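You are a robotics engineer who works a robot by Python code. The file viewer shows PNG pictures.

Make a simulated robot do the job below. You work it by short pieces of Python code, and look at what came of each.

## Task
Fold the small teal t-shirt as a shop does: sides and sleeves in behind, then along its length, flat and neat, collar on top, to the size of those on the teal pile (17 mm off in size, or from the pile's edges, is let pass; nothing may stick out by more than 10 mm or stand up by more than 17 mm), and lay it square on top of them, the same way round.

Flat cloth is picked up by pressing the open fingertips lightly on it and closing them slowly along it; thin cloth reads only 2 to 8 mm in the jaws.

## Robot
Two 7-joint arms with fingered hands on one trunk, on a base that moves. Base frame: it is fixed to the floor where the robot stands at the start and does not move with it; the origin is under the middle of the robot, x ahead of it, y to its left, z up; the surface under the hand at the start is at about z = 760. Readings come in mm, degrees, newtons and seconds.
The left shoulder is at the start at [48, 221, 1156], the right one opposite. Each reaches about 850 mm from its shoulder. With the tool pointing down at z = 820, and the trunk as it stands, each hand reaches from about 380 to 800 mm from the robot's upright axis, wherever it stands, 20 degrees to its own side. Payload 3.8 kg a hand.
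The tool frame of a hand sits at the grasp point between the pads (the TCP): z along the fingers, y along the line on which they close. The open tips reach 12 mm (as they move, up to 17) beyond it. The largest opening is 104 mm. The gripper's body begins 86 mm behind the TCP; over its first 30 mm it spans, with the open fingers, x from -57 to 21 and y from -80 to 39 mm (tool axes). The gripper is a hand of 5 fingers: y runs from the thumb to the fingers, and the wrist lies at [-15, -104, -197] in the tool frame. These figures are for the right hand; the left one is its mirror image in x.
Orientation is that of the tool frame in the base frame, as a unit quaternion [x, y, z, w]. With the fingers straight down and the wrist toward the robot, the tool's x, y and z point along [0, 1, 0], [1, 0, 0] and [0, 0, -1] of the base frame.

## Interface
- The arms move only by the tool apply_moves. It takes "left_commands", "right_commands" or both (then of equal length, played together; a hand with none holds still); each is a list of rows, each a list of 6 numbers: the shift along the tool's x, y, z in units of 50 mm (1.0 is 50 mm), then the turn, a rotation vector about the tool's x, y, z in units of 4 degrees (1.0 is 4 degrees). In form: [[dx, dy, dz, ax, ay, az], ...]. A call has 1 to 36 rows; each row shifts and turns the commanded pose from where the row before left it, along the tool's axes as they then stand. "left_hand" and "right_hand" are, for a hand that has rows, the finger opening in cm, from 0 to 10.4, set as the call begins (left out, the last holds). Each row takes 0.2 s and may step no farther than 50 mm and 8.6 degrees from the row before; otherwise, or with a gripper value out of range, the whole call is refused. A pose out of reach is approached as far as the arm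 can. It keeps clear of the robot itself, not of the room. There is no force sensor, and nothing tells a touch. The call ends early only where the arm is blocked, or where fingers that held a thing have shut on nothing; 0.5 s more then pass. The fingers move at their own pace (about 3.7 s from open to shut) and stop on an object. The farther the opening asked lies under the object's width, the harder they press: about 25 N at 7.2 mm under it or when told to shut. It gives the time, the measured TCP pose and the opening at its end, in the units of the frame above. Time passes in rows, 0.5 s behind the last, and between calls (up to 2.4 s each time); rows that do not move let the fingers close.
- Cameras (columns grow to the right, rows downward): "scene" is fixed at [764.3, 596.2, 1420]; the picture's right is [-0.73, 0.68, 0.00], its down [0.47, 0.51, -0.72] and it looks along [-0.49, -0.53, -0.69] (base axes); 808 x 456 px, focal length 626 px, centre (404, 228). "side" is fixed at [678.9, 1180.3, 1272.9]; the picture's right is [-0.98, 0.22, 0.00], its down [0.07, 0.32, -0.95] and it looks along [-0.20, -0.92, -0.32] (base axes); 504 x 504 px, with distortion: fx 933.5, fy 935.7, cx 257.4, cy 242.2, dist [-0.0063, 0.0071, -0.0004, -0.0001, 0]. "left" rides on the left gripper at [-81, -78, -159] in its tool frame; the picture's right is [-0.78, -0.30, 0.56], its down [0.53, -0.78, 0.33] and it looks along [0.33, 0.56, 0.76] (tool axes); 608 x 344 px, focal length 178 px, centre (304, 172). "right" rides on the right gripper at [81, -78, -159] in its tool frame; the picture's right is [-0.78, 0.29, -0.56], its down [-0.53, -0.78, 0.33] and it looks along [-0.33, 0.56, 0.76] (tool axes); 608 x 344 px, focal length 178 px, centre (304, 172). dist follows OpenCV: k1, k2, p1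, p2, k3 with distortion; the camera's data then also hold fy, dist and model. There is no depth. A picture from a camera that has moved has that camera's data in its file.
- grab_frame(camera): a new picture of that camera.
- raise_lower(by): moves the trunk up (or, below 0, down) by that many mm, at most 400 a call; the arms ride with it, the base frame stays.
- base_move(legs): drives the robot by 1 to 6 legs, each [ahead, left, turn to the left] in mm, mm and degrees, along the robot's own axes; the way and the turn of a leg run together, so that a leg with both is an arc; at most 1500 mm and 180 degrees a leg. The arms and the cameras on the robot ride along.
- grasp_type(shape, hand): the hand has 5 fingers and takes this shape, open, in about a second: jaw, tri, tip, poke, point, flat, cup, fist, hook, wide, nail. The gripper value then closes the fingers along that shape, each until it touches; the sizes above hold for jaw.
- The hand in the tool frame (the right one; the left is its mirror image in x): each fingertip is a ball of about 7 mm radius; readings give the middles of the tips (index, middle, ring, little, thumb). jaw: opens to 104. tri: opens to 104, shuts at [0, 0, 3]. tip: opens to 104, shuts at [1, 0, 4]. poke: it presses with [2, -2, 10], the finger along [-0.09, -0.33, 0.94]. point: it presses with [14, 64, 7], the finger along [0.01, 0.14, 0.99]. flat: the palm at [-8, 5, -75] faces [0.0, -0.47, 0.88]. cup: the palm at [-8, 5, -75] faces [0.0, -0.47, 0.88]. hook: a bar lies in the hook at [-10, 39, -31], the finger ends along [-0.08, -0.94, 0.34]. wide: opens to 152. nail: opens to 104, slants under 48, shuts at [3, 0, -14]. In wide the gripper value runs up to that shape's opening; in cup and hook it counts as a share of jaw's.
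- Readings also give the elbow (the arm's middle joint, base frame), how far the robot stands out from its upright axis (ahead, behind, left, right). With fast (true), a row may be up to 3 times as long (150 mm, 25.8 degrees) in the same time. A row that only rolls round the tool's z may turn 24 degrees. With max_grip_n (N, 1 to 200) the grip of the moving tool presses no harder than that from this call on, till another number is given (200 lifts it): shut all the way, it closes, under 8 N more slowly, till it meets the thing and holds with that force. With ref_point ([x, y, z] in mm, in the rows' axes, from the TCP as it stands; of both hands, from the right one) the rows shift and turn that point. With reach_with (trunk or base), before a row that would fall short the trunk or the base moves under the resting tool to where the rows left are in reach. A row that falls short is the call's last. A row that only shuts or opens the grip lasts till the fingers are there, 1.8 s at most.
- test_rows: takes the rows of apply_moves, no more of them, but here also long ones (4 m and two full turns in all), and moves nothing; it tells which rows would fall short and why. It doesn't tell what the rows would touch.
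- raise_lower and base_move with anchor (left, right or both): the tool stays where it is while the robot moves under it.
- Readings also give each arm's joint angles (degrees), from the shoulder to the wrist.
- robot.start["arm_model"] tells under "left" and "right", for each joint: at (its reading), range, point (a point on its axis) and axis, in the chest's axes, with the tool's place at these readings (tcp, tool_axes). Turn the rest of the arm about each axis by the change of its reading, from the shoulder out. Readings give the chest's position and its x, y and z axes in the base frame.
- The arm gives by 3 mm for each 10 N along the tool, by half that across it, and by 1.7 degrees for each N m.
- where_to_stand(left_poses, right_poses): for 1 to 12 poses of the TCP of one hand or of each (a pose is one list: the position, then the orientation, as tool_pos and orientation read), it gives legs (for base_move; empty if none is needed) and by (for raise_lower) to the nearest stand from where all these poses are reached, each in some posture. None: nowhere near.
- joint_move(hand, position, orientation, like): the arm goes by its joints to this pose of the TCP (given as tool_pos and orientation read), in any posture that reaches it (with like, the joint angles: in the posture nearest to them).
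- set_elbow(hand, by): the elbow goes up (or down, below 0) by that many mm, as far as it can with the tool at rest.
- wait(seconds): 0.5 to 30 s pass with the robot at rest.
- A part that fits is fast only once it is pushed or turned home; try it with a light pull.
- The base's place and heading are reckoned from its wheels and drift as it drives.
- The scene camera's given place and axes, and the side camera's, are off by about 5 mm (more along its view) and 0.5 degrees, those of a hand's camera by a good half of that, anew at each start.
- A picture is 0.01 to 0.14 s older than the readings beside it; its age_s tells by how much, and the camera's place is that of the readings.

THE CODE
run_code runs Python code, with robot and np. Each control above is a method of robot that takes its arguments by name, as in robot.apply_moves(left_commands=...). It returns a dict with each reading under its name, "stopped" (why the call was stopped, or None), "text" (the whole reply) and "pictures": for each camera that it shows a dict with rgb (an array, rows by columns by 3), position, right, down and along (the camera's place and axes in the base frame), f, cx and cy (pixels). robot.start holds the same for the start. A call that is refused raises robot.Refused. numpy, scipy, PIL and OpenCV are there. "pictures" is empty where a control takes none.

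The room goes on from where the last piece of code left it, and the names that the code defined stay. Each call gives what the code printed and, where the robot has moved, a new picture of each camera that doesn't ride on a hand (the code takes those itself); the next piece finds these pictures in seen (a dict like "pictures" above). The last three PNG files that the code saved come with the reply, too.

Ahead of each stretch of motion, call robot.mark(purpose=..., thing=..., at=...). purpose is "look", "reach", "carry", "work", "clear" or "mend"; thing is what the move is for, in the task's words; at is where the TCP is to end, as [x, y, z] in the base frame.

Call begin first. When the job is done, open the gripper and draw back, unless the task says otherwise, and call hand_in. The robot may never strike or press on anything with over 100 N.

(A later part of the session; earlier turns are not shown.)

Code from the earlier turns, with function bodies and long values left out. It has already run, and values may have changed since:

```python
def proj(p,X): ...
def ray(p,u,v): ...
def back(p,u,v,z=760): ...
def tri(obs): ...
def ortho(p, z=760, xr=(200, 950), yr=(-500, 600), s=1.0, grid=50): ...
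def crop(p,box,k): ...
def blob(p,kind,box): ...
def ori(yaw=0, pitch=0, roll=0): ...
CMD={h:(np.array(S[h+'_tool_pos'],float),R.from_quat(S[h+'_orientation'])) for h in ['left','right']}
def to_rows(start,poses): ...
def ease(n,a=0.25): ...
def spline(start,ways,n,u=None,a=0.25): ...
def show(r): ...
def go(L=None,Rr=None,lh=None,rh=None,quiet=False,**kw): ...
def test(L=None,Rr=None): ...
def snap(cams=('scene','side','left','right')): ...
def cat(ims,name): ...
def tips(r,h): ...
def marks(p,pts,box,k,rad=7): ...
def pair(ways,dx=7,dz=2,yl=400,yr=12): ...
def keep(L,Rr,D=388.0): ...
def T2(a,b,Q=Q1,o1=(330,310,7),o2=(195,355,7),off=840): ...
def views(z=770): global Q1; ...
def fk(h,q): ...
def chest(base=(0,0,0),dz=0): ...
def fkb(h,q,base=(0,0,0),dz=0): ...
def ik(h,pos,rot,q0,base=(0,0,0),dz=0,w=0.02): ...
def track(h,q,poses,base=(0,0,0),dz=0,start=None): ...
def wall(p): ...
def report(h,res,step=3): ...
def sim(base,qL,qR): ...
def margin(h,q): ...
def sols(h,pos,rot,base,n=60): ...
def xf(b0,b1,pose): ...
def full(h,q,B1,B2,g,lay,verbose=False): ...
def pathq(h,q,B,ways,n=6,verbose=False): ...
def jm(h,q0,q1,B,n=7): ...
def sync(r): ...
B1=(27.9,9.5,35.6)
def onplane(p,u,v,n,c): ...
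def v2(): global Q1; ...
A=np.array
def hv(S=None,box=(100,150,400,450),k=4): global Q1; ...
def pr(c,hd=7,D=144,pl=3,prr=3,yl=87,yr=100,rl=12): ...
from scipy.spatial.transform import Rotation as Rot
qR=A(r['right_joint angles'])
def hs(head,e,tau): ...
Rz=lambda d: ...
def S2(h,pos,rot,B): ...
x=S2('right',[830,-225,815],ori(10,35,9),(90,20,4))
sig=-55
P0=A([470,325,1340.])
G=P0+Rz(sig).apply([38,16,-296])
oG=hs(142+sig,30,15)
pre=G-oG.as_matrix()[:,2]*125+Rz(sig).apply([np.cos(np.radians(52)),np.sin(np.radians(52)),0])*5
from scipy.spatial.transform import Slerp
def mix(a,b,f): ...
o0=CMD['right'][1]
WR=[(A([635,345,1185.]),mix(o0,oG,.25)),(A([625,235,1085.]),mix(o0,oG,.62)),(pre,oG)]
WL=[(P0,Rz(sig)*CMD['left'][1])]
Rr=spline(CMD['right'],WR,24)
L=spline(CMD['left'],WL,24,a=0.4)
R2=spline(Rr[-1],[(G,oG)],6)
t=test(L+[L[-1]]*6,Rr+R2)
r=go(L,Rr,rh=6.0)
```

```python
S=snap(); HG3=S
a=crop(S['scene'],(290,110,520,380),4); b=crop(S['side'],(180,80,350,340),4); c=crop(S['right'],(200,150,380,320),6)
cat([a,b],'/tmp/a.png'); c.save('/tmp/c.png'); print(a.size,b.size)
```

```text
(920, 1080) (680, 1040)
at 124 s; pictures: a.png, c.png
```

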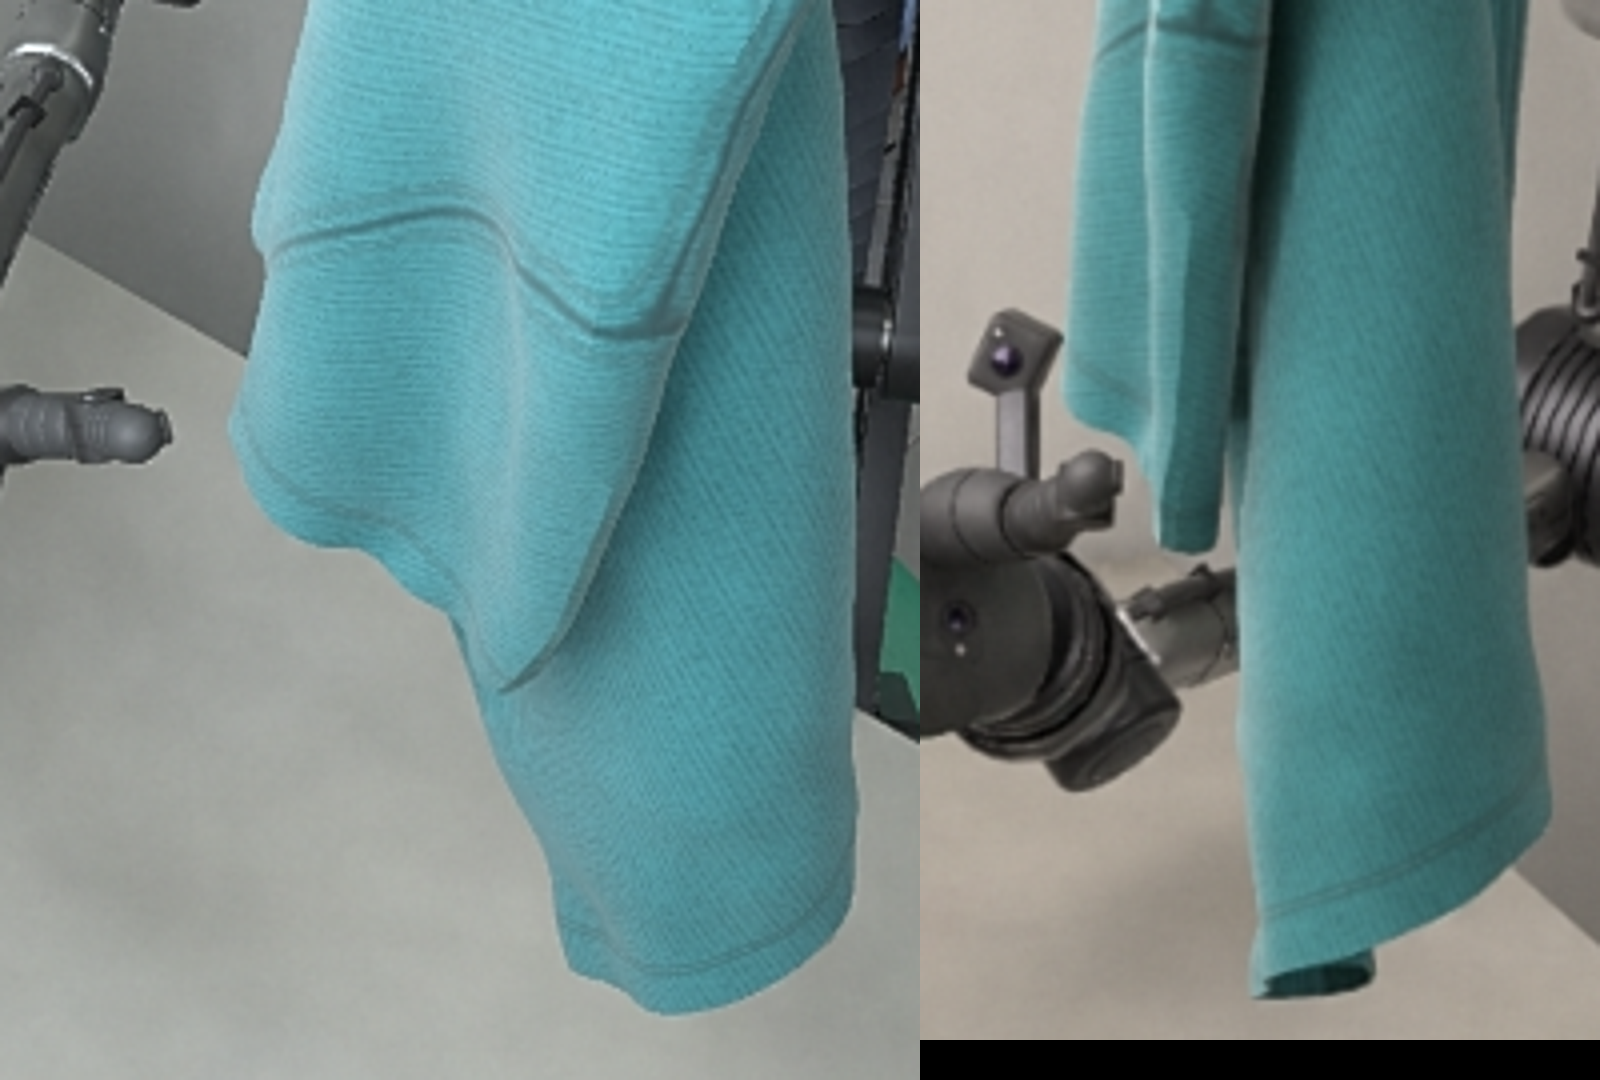

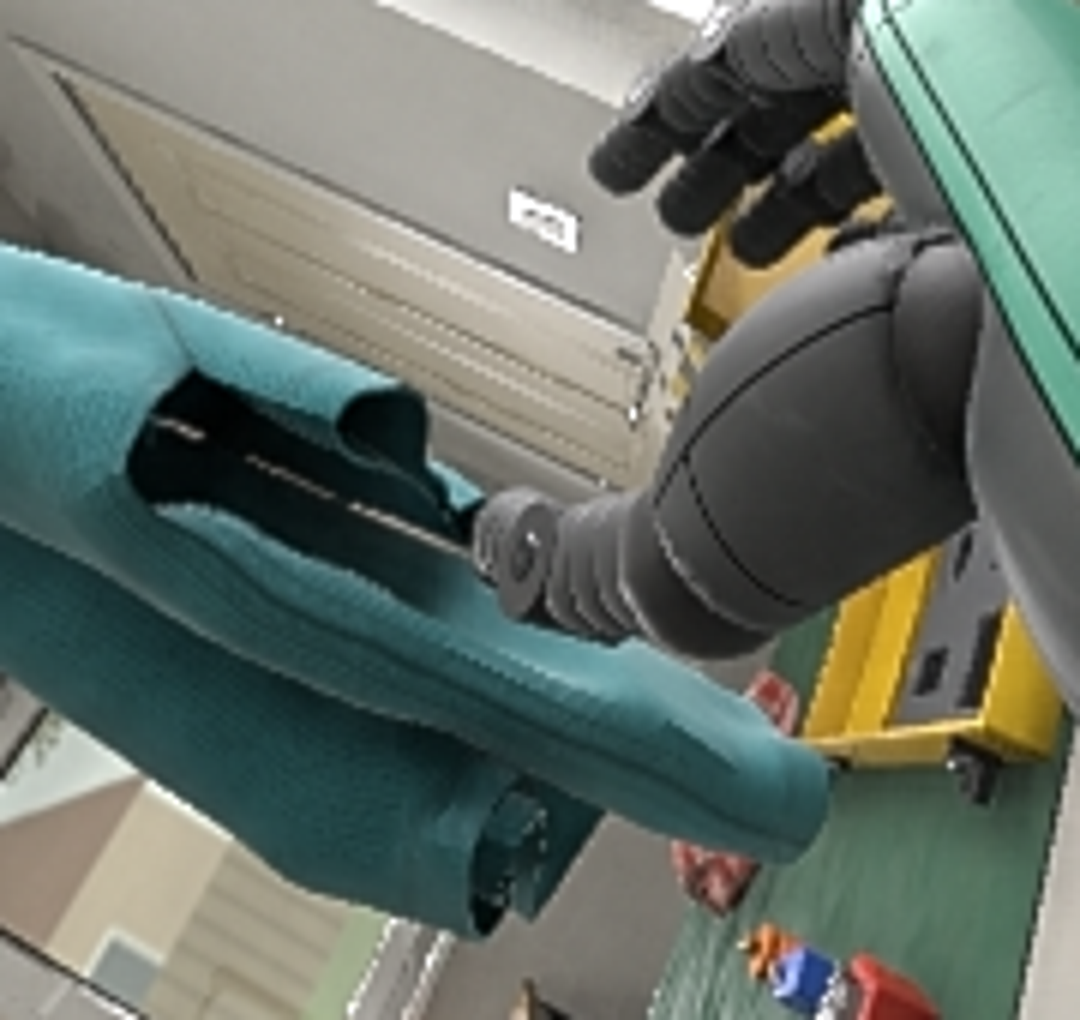

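```python
sc=lambda u,v:(S['scene'],290+u/4,110+v/4); sd=lambda u,v:(S['side'],180+(u-920)/4,80+v/4); rc=lambda u,v:(S['right'],200+u/6,150+v/6)
def T(n,*a):
    p,e=tri(list(a)); print(n,p.round(0),[x.round(1).tolist() for x in e]); return p
T('thumb',sc(145,432),sd(1093,478)); print(tips(r,'right').round(0))
tip=T('tip',sc(505,690),sd(1190,552))
T('lowcorner',sc(232,428),rc(338,425))
T('cuff outer',sc(300,535),sd(1072,415),rc(415,392))
T('cuff mid',sc(370,555),sd(1135,440))
T('cuff 3/4',sc(450,612),sd(1150,490))
T('armpit',sc(268,262),rc(192,368))
T('shoulder',sc(682,330),sd(1265,42))
T('hem corner',sc(568,965),sd(1372,985),rc(800,858))
T('hem low',sc(660,1014),sd(1262,997))
for nm,p in (('tip',tip),):
    u,v=proj(S['right'],p)[:2]; print((u-200)*6,(v-150)*6)
```

```text
thumb [501. 198. 982.] [[-0.3, 0.4], [0.4, -0.3]]
[[571. 205. 996.]
 [571. 212. 981.]
 [574. 219. 964.]
 [576. 215. 946.]
 [498. 194. 981.]]
tip [ 504.  336. 1002.] [[1.2, -1.4], [-1.4, 0.9]]
lowcorner [ 507.  250. 1029.] [[3.0, -5.4], [4.2, -1.9]]
cuff outer [ 522.  288. 1027.] [[0.9, -1.1], [0.8, -2.2], [2.3, -0.4]]
cuff mid [ 509.  298. 1020.] [[1.0, -1.2], [-1.2, 0.8]]
cuff 3/4 [ 508.  320. 1015.] [[-0.8, 1.0], [1.0, -0.7]]
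armpit [ 499.  253. 1070.] [[-0.0, -0.0], [0.0, -0.0]]
shoulder [ 496.  374. 1129.] [[3.8, -4.9], [-3.8, 3.3]]
hem corner [468. 342. 886.] [[12.6, -10.6], [-10.7, 1.8], [4.0, -1.6]]
hem low [492. 376. 903.] [[-1.2, 1.5], [1.7, -1.0]]
497.5323107157684 518.0673315144564
at 124 s; pictures: none, as the robot has not moved
```

```python
C0=A(S['right']['position']); print(C0.round())
def aty(u,v,y):
    p,uu,vv=rc(u,v); d=ray(p,uu,vv); d=d[1] if isinstance(d,tuple) else d
    return (C0+d*(y-C0[1])/d[1]).round(0)
for nm,uv in dict(slit1=(180,430),slit2=(290,472),slit3=(420,530),slvback1=(250,405),slvback2=(380,462),slvback3=(440,500),body1=(200,505),body2=(300,552),body3=(430,607),body4=(600,650)).items():
    print(nm,[aty(*uv,y).tolist() for y in (230,260,290,320)])
print(oG.as_matrix().round(2))
```

```text
[490.   9. 968.]
slit1 [[487.0, 230.0, 1055.0], [486.0, 260.0, 1067.0], [486.0, 290.0, 1079.0], [486.0, 320.0, 1091.0]]
slit2 [[489.0, 230.0, 1032.0], [489.0, 260.0, 1040.0], [489.0, 290.0, 1049.0], [489.0, 320.0, 1057.0]]
slit3 [[491.0, 230.0, 1003.0], [491.0, 260.0, 1008.0], [491.0, 290.0, 1013.0], [491.0, 320.0, 1018.0]]
slvback1 [[497.0, 230.0, 1046.0], [498.0, 260.0, 1056.0], [499.0, 290.0, 1067.0], [500.0, 320.0, 1077.0]]
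slvback2 [[499.0, 230.0, 1017.0], [500.0, 260.0, 1023.0], [501.0, 290.0, 1030.0], [502.0, 320.0, 1036.0]]
slvback3 [[497.0, 230.0, 1002.0], [498.0, 260.0, 1007.0], [499.0, 290.0, 1012.0], [500.0, 320.0, 1016.0]]
body1 [[477.0, 230.0, 1044.0], [475.0, 260.0, 1054.0], [473.0, 290.0, 1064.0], [471.0, 320.0, 1075.0]]
body2 [[478.0, 230.0, 1022.0], [476.0, 260.0, 1029.0], [474.0, 290.0, 1036.0], [473.0, 320.0, 1044.0]]
body3 [[480.0, 230.0, 995.0], [479.0, 260.0, 998.0], [477.0, 290.0, 1002.0], [476.0, 320.0, 1006.0]]
body4 [[487.0, 230.0, 963.0], [487.0, 260.0, 962.0], [486.0, 290.0, 961.0], [486.0, 320.0, 960.0]]
[[-0.03  0.98 -0.21]
 [-0.5   0.17  0.85]
 [ 0.87  0.13  0.48]]
at 124 s; pictures: none, as the robot has not moved
```

```python
Rr=spline(CMD['right'],[(A([525,240,1008.]),oG),(A([524,302,1052.]),oG)],9)
t=test(None,Rr); print(t['text'][:60])
if 'every row is in reach' in t['text']:
    robot.mark(purpose='mend',thing='small teal t-shirt: take the hanging cuff',at=[524,302,1052])
    r=go(None,Rr)
    S=snap()
    a=crop(S['scene'],(290,110,520,380),4); b=crop(S['side'],(180,80,350,340),4); c=crop(S['right'],(160,120,400,344),5)
    cat([a,b],'/tmp/a.png'); c.save('/tmp/c.png')
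```

```text
every row is in reach
right fingertips at the last pose, as now bent (base frame): [[558.0, 309.0, 1064.0], [559.0, 317.0, 1049.0], [561.0, 323.0, 1033.0], [565.0, 320.0, 1014.0], [486.0, 298.0, 1049.0]]
every row is in reach
right fingertips at the last pose, as 
left [ 469.5  325.5 1340.6] err [-0.5  0.5  0.6] rot [0.1 0.1 0.1] w 0.0 j [149.1, 31.9, -100.5, 104.1, 63.8, -65.5, 88.2] elb [-0.0, 420.1, 1357.8]
right [ 523.3  302.5 1052. ] err [-0.7  0.5  0. ] rot [-0.1 -0.2 -0.3] w 59.4 j [14.6, 8.1, -16.1, 101.2, -21.2, 14.2, 136.4] elb [266.1, -133.0, 871.0]
t 126.4 stopped None chest [34.7, 14.2, 1160.5] base [29.4, 10.7, 35.6]
at 127 s; pictures: scene, side, a.png, c.png
```

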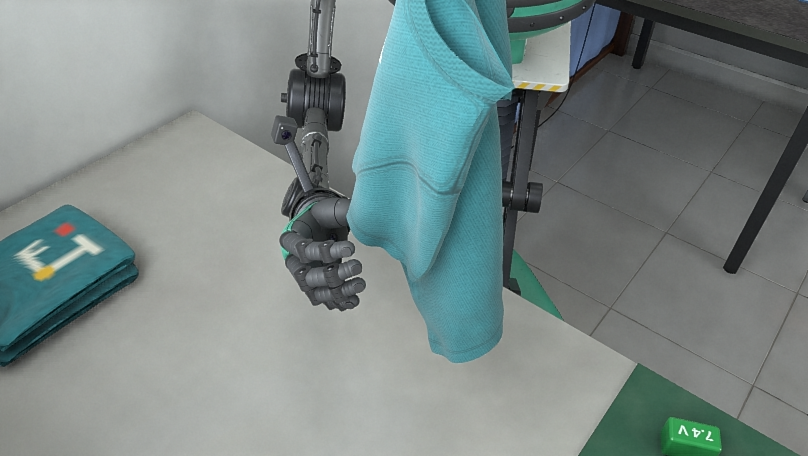

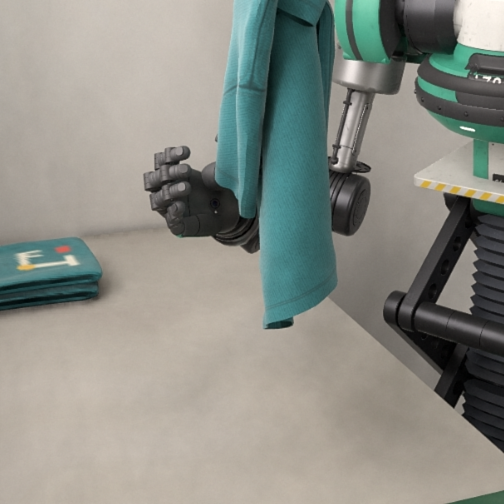

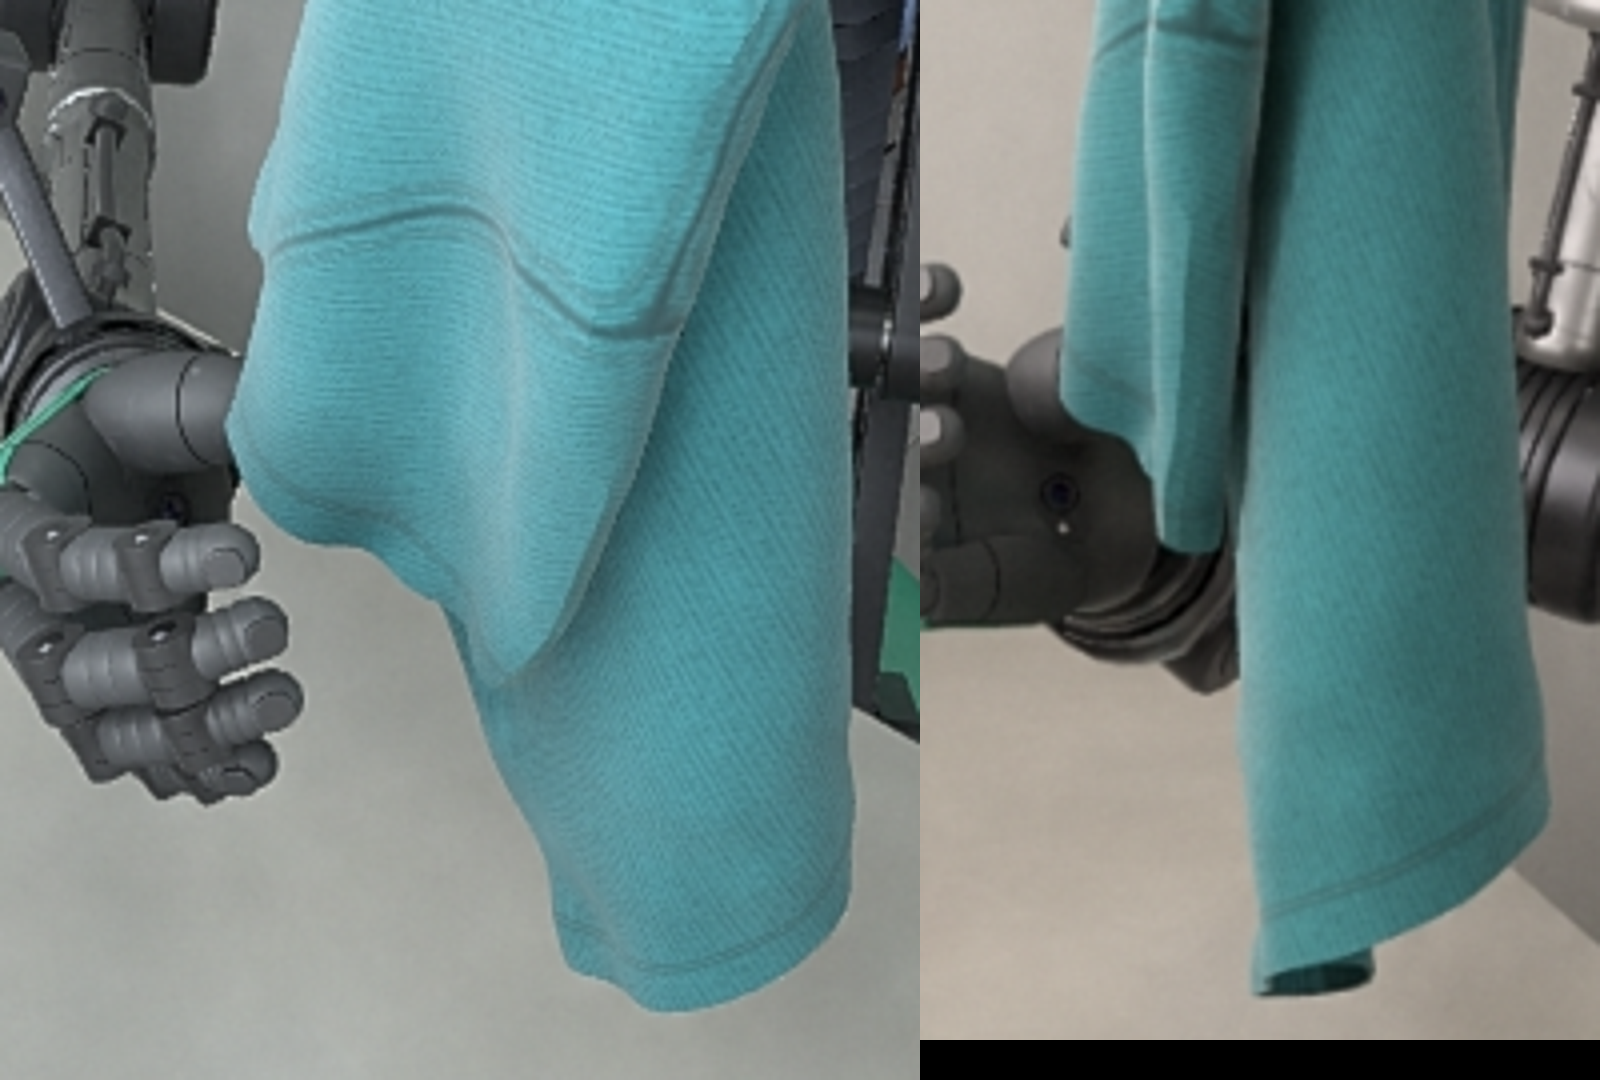

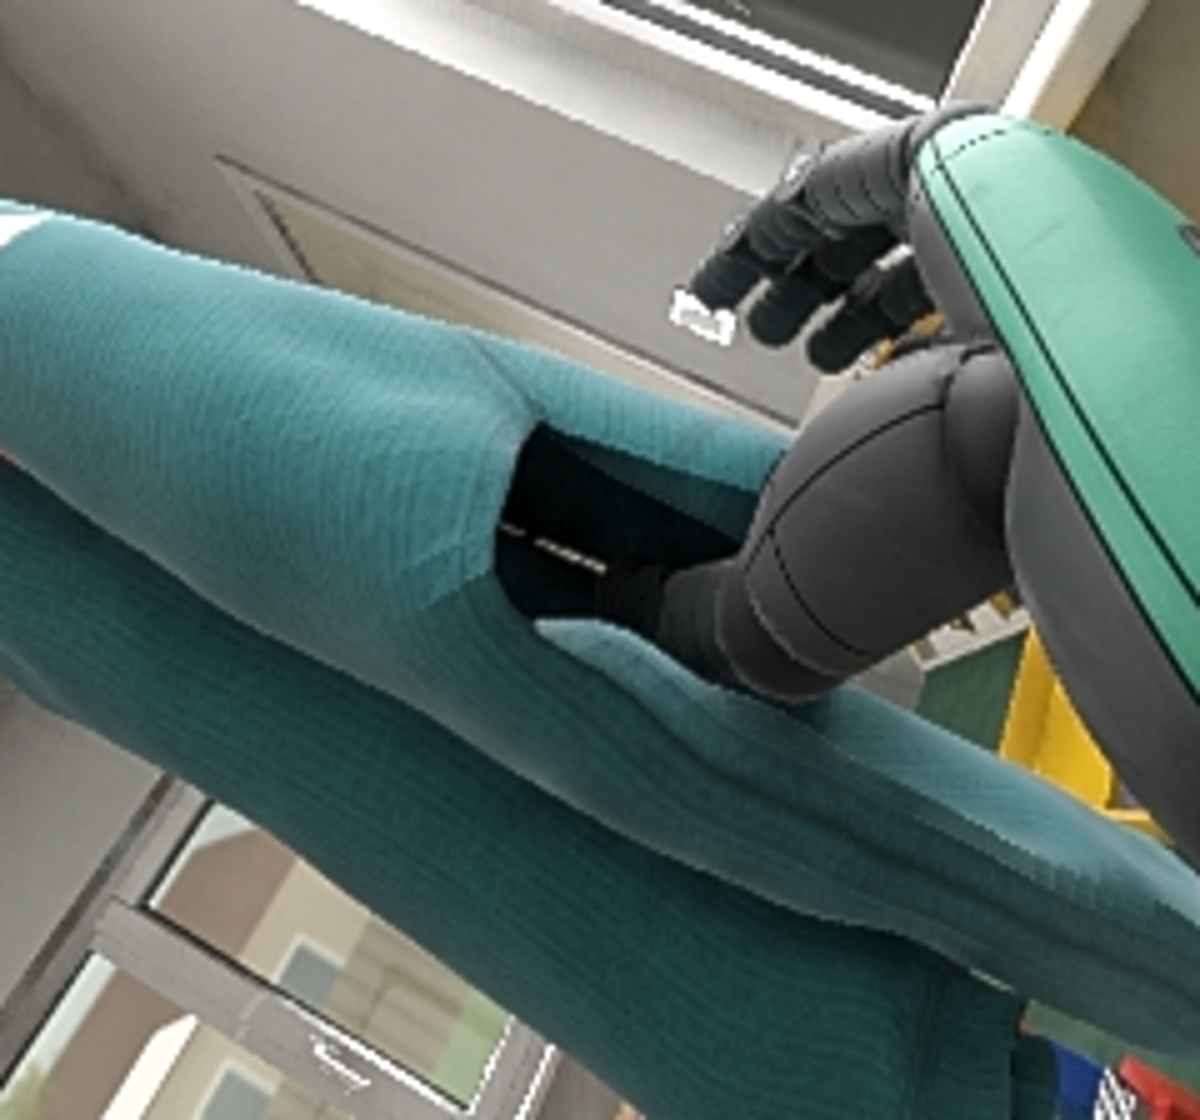

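```python
Rr=spline(CMD['right'],[(A([510,305,1050.]),oG)],10)+[(A([510,305,1050.]),oG)]*3
r=go(None,Rr,rh=0)
print(r['right_fingertips'])
S=snap()
a=crop(S['scene'],(290,110,520,380),4); b=crop(S['side'],(180,80,350,340),4); c=crop(S['right'],(160,120,400,344),5)
cat([a,b],'/tmp/a.png'); c.save('/tmp/c.png')
```

```text
left [ 469.5  325.4 1340.7] err [-0.5  0.4  0.7] rot [0.1 0.1 0.1] w 0.0 j [149.1, 31.9, -100.5, 104.1, 63.8, -65.5, 88.2] elb [-0.0, 420.1, 1357.8]
right [ 509.5  305.4 1050.4] err [-0.5  0.4  0.4] rot [-0.1 -0.  -0.4] w 0.0 j [12.9, 6.8, -16.8, 102.7, -21.6, 13.7, 134.9] elb [255.2, -132.1, 868.0]
t 132.2 stopped None chest [34.7, 14.1, 1160.5] base [29.4, 10.7, 35.6]
[[6.5, 4.2, 5.3], [-11.7, 3.1, 4.1], [-27.9, -1.1, -0.1], [-42.0, 2.3, -11.4], [-1.2, -5.2, 3.3]]
at 132 s; pictures: scene, side, a.png, c.png
```

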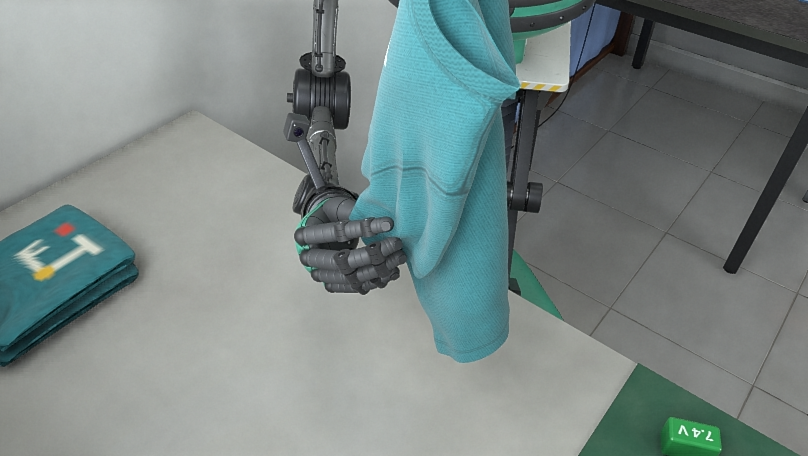

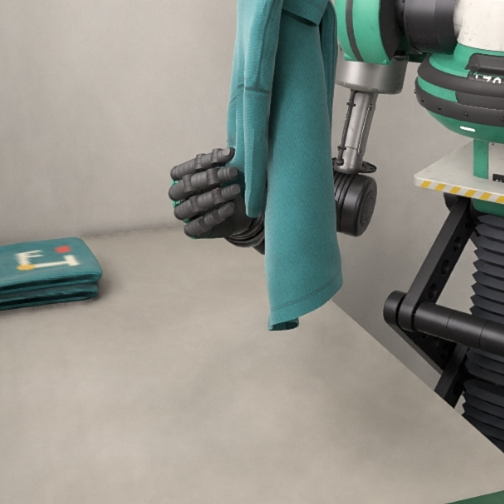

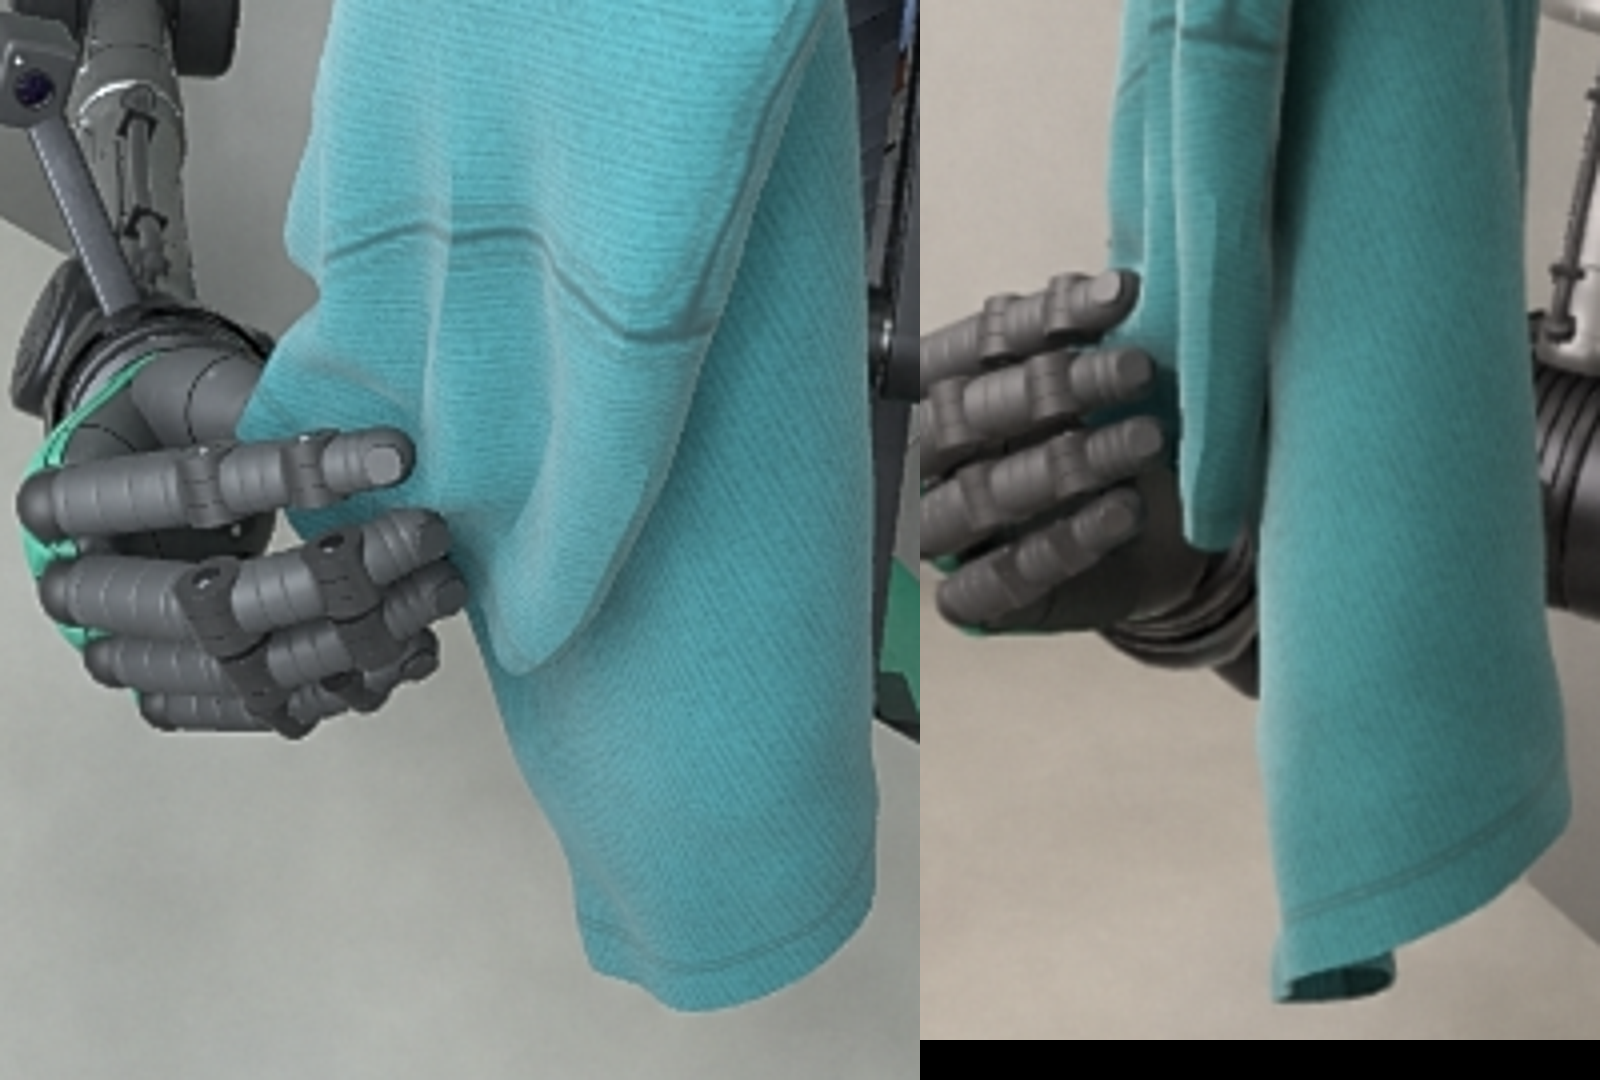

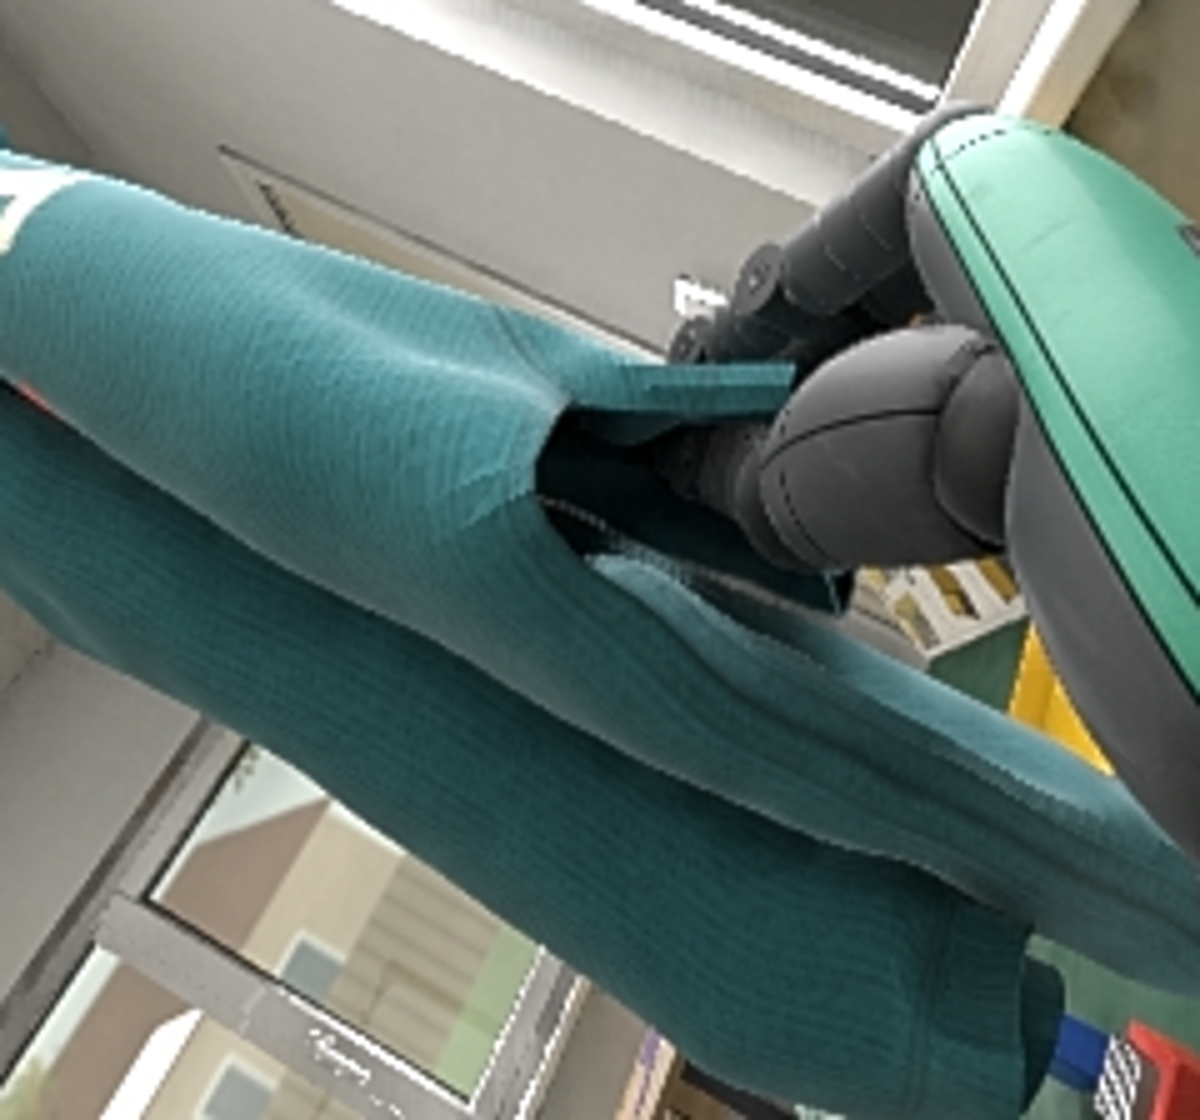

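```python
PL=A([415,450,1215.]); oL1=ori(75,38,-8); oR1=ori(30,35,25)
l0=CMD['left']; r0=CMD['right']
rel=[A([140,-20,-243.]),A([228,5,-162.]),A([266,33,-72.])]; fr=[.33,.68,1]
WL=[(l0[0]+(PL-l0[0])*f,mix(l0[1],oL1,f)) for f in fr]
WR=[(WL[i][0]+rel[i],mix(r0[1],oR1,f)) for i,f in enumerate(fr)]
u=[0,.33,.68,1]
try:
    L=spline(l0,WL,20,u=u); Rr=spline(r0,WR,20,u=u)
except Exception as e:
    print(e); L=spline(l0,WL,20,u=u[1:]); Rr=spline(r0,WR,20,u=u[1:])
print([round(np.linalg.norm(a[0]-b[0])) for a,b in zip(L,Rr)])
d=A([np.cos(np.radians(-85)),np.sin(np.radians(-85)),0]); e=A([-d[1],d[0],0])
HX=[(420,25,85),(385,85,80),(325,170,72),(240,272,62),(140,365,50),(62,425,32),(22,447,0)]
yawL=[74,72,68,60,52,46,43]; pitL=[38,36,31,23,14,7,4]; yawR=[30,29,27,24,20,17,15]; pitR=[35,35,33,30,27,25,24]; rolR=[25,24,21,17,13,10,9]
WL2=[];WR2=[]
for i,(H,X,th) in enumerate(HX):
    p=A([PL[0],PL[1],759+H])+d*X
    q=p+e*268-d*72*np.cos(np.radians(th)); q[2]=759+max(H-72*np.sin(np.radians(th)),28)
    WL2.append((p,ori(yawL[i],pitL[i],-8))); WR2.append((q,ori(yawR[i],pitR[i],rolR[i])))
    print(p.round(),q.round())
s=np.r_[0,np.cumsum([np.linalg.norm(b[0]-a[0]) for a,b in zip([L[-1]]+WL2,WL2)])]; s/=s[-1]
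L2=spline(L[-1],WL2,16,u=list(s)); R2=spline(Rr[-1],WR2,16,u=list(s))
t=test(L+L2,Rr+R2); print(t['text'][:500])
qL=A(r['left_joint angles']); qR=A(r['right_joint angles'])
print(pathq('right',qR,B1,[r0]+WR+WR2[1::2]+WR2[-1:],n=6,verbose=True))
print(pathq('left',qL,B1,[l0]+WL+WL2[1::2]+WL2[-1:],n=6,verbose=True))
```

```text
[293, 291, 288, 285, 283, 282, 281, 281, 281, 281, 281, 280, 280, 279, 278, 278, 278, 278, 278, 278]
[ 417.  425. 1179.] [ 684.  455. 1107.]
[ 422.  365. 1144.] [ 688.  401. 1073.]
[ 430.  281. 1084.] [ 695.  326. 1016.]
[439. 179. 999.] [703. 236. 935.]
[447.  86. 899.] [710. 156. 844.]
[452.  27. 821.] [714. 111. 787.]
[454.   5. 781.] [715. 100. 787.]
every row is in reach
left fingertips at the last pose, as now bent (base frame): [[461.0, 0.0, 779.0], [451.0, 15.0, 776.0], [436.0, 24.0, 777.0], [424.0, 37.0, 788.0], [453.0, 1.0, 778.0]]
right fingertips at the last pose, as now bent (base frame): [[717.0, 108.0, 786.0], [721.0, 90.0, 784.0], [720.0, 73.0, 783.0], [722.0, 57.0, 793.0], [711.0, 99.0, 783.0]]
every row is in reach
left fingertips at the last pose, as now bent (base frame): [[461.0, 0.0, 779.0], [451.0, 15.0, 776.0], [436.0, 24.0, 777.0], [424.0, 37.0, 788.0], [453.0, 1.0, 778.0]]
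right fingertips at the last pose, as now bent (base frame): [[717.0, 108.0, 786.0], [721.0, 90.0, 784.0], [720.0, 73.0, 783.0], [722.0, 57.0, 793.0], [711.0, 99.0, 783.0]]
   [ 38  29 -34  98 -18 -11 135] e0.0 elb [ 394 -157  941] wr [ 519  140 1010]
   [ 76  29 -63  80  10 -33 110] e0.0 elb [ 472  -93 1071] wr [ 555  220 1127]
   [ 97   5 -73  47  24 -48  82] e0.0 elb [ 433   29 1165] wr [ 537  335 1229]
   [ 88  25 -75  75  17 -53  90] e0.0 elb [ 475  -63 1118] wr [ 541  257 1160]
   [ 74  52 -79  98   9 -51  97] e0.0 elb [ 472 -204 1081] wr [ 550  114 1044]
   [ 61  60 -84  95  -5 -47 108] e0.0 elb [ 447 -256 1057] wr [555  22 917]
   [ 61  61 -84  96  -3 -49 107] e0.0 elb [ 447 -259 1060] wr [554  19 921]
(28, 0.0, 140, 872)
   [ 150   30 -106  108   60  -78   98] e0.0 elb [   5  416 1362] wr [ 284  243 1382]
   [ 148   27 -112  108   58  -90  107] e0.0 elb [  22  410 1361] wr [ 307  246 1341]
   [ 145   23 -117  105   59 -100  114] e0.0 elb [  45  406 1353] wr [ 336  260 1303]
   [ 140   14 -114  110   62 -105  126] e0.0 elb [  93  384 1341] wr [ 333  184 1239]
   [ 124   -8 -109  106   65 -102  140] e0.0 elb [ 188  312 1276] wr [ 322   46 1136]
   [  85  -21 -109   85   38  -94  128] e0.0 elb [ 221  259 1090] wr [ 334  -37 1000]
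   [  72  -21 -106   79   28  -91  119] e0.0 elb [ 204  246 1037] wr [340 -46 967]
(2, 0.0, 674, 1036)
at 132 s; pictures: scene, side
```

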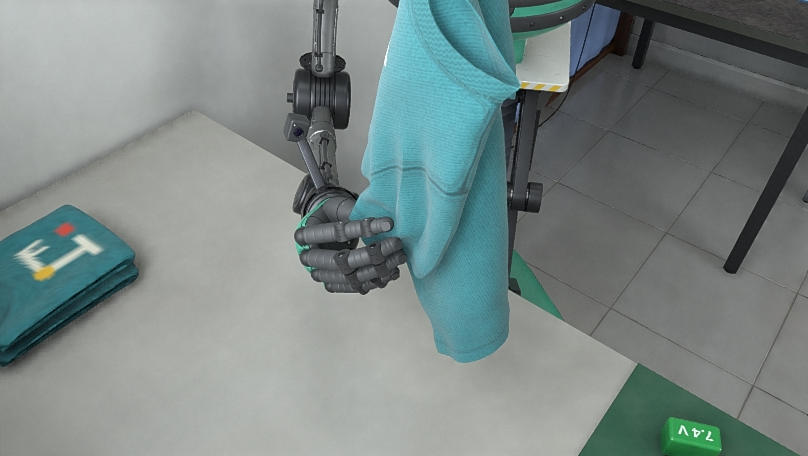

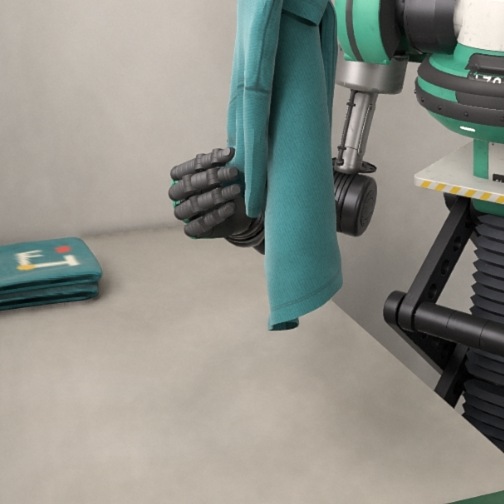

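```python
robot.mark(purpose='mend',thing='small teal t-shirt: spread it between both hands',at=list(Rr[-1][0].round()))
r=go(L,Rr)
S=hv(box=(0,0,504,504),k=2); print(r['left_fingertips'],r['right_fingertips'])
```

```text
left [ 415.1  449.8 1215.2] err [ 0.1 -0.2  0.2] rot [ 0.2 -0.1 -0.1] w 0.0 j [144.8, 23.9, -116.1, 105.0, 58.2, -100.0, 113.5] elb [45.1, 407.9, 1351.0]
right [ 680.7  483.6 1143.3] err [-0.3  0.6  0.3] rot [-0.1 -0.  -0.2] w 0.0 j [99.9, 5.5, -78.3, 46.9, 27.7, -46.9, 84.1] elb [433.1, 28.0, 1174.1]
t 136.6 stopped None chest [34.6, 14.0, 1161.1] base [29.4, 10.7, 35.6]
[[-6.9, 1.7, 4.0], [11.2, 4.8, 3.7], [27.2, 0.0, 0.1], [43.7, 0.2, -12.8], [-1.0, -3.9, 3.1]] [[6.3, 5.3, 4.9], [-12.0, 3.4, 3.6], [-27.9, -1.1, -0.1], [-42.0, 2.3, -11.4], [-0.7, -4.7, 3.0]]
at 138 s; pictures: scene, side, hands2.png, side2.png
```

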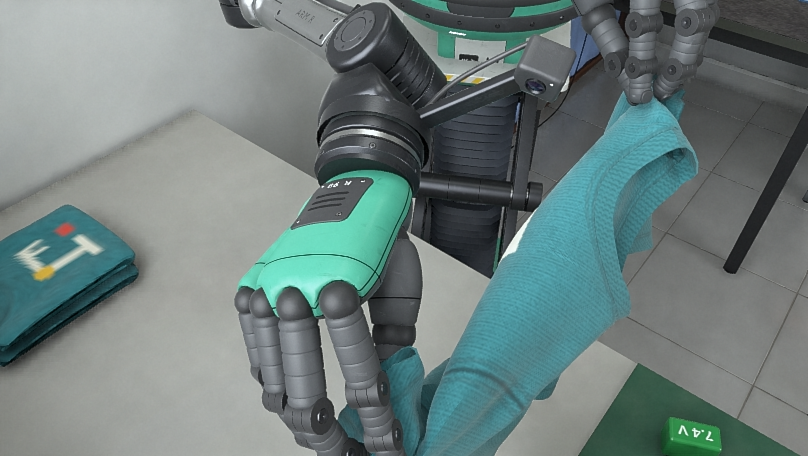

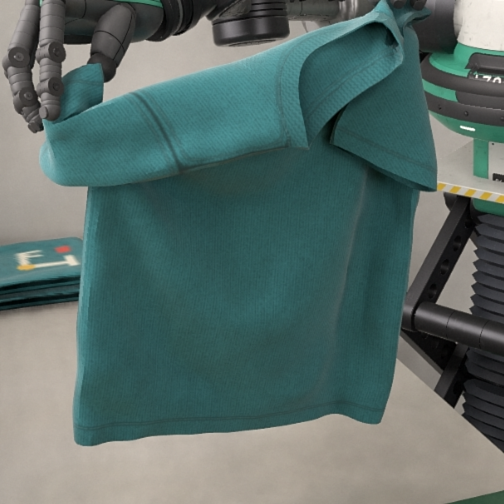

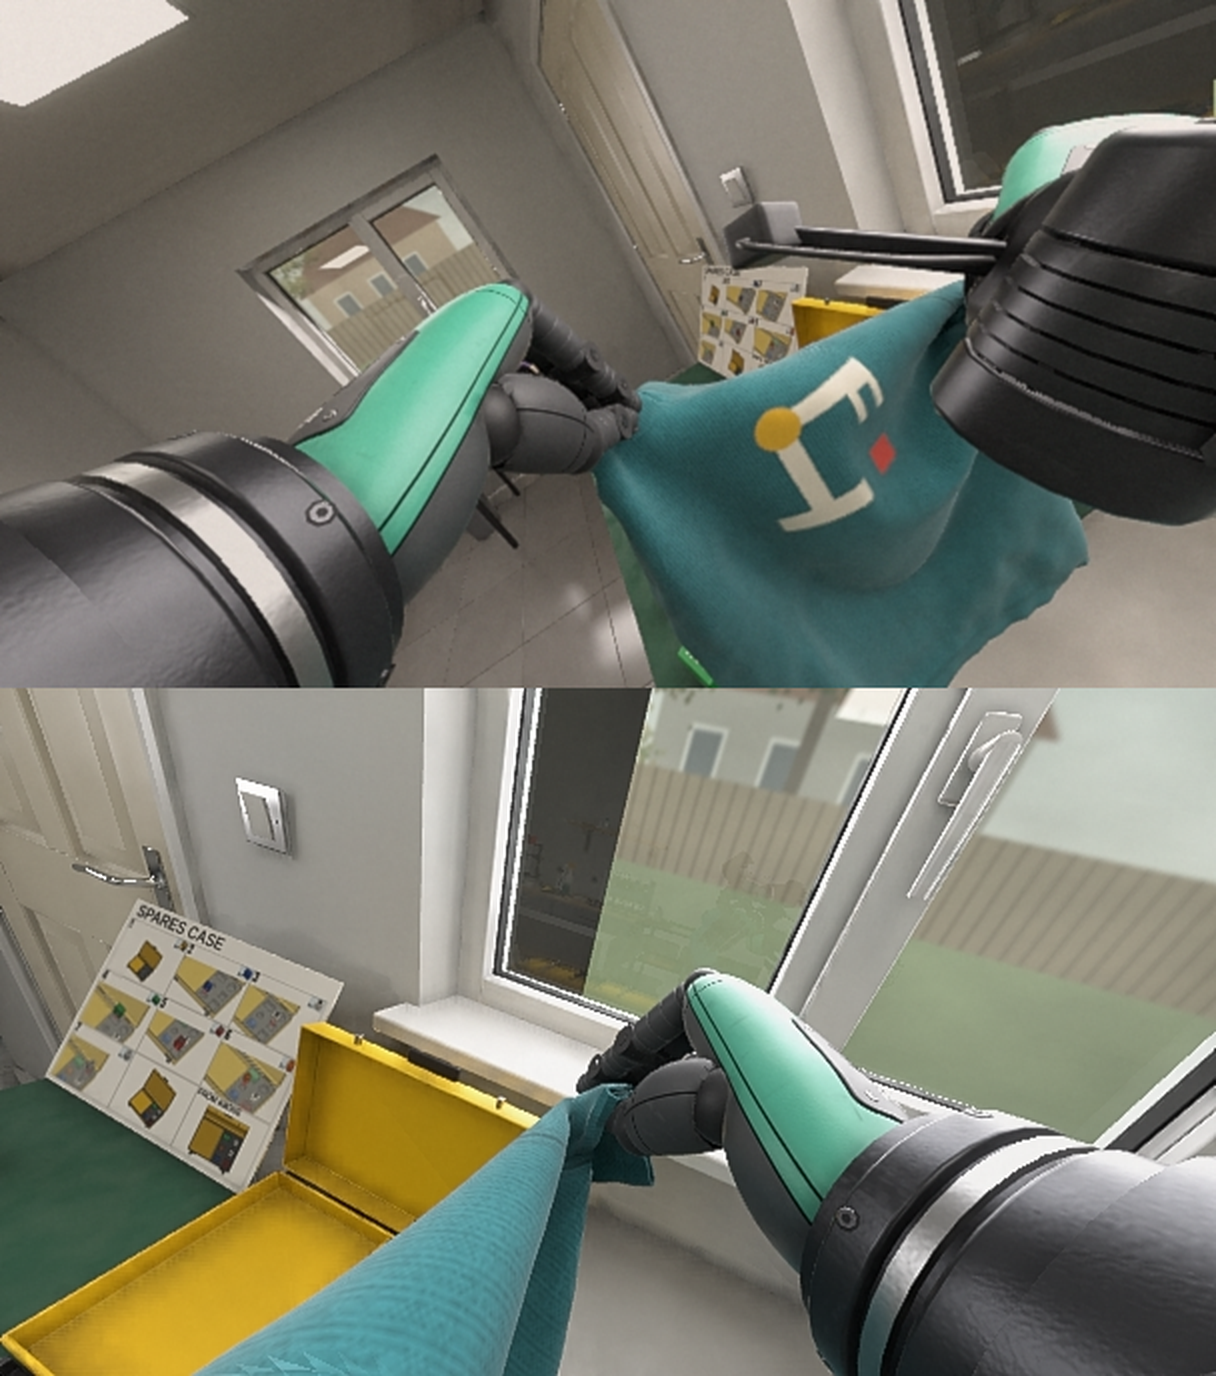

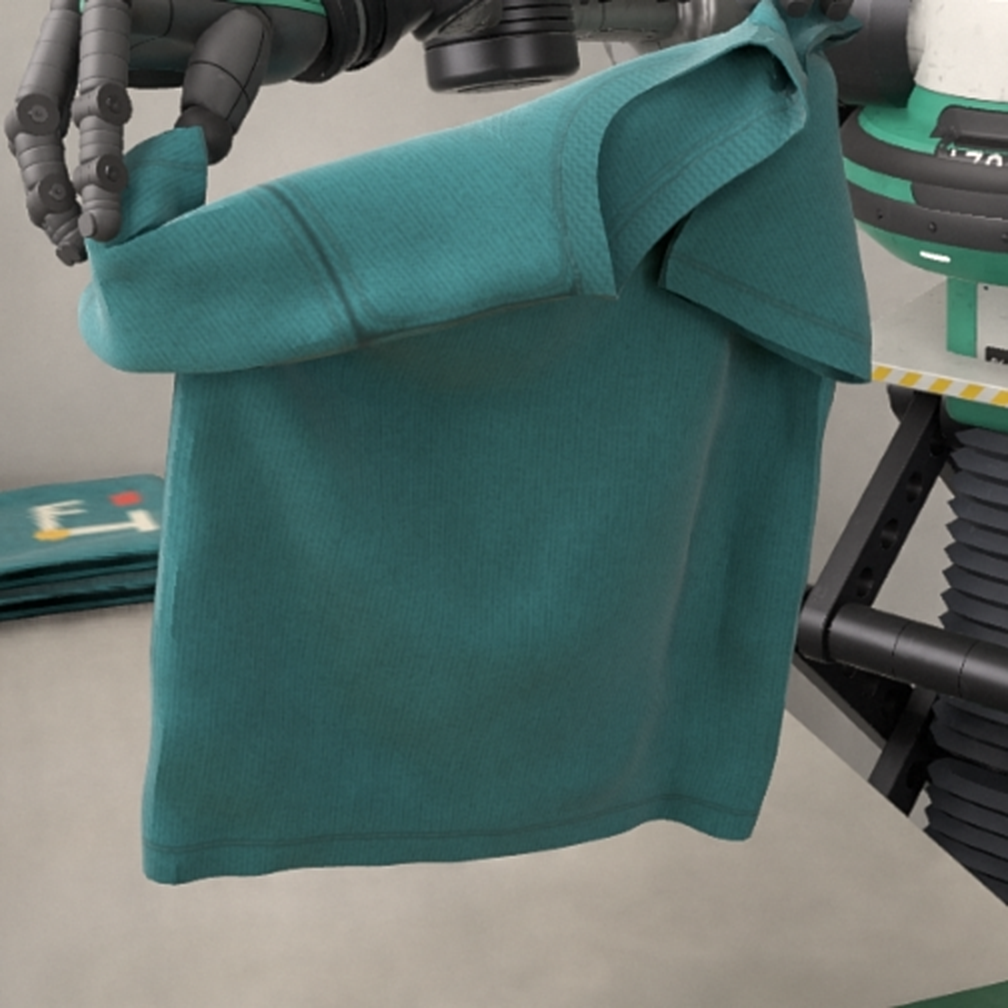

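```python
S=snap(); HG4=S
a=crop(S['side'],(40,300,420,470),3); b=crop(S['left'],(290,180,608,344),4); c=crop(S['scene'],(400,280,680,456),4)
a.save('/tmp/a.png'); b.save('/tmp/b.png'); c.save('/tmp/c.png')
for nm,(u,v) in dict(R=(74,441),L=(375,420)).items():
    print(nm,[onplane(S['side'],u,v,A([0,y,0.]),A([0,1.,0])).round(0).tolist() for y in (420,450,480)] if True else 0)
```

```text
R [[683.0, 0.0, 584.0], [683.0, 0.0, 584.0], [683.0, 0.0, 584.0]]
L [[236.0, 0.0, 563.0], [236.0, 0.0, 563.0], [236.0, 0.0, 563.0]]
at 139 s; pictures: a.png, b.png, c.png
```

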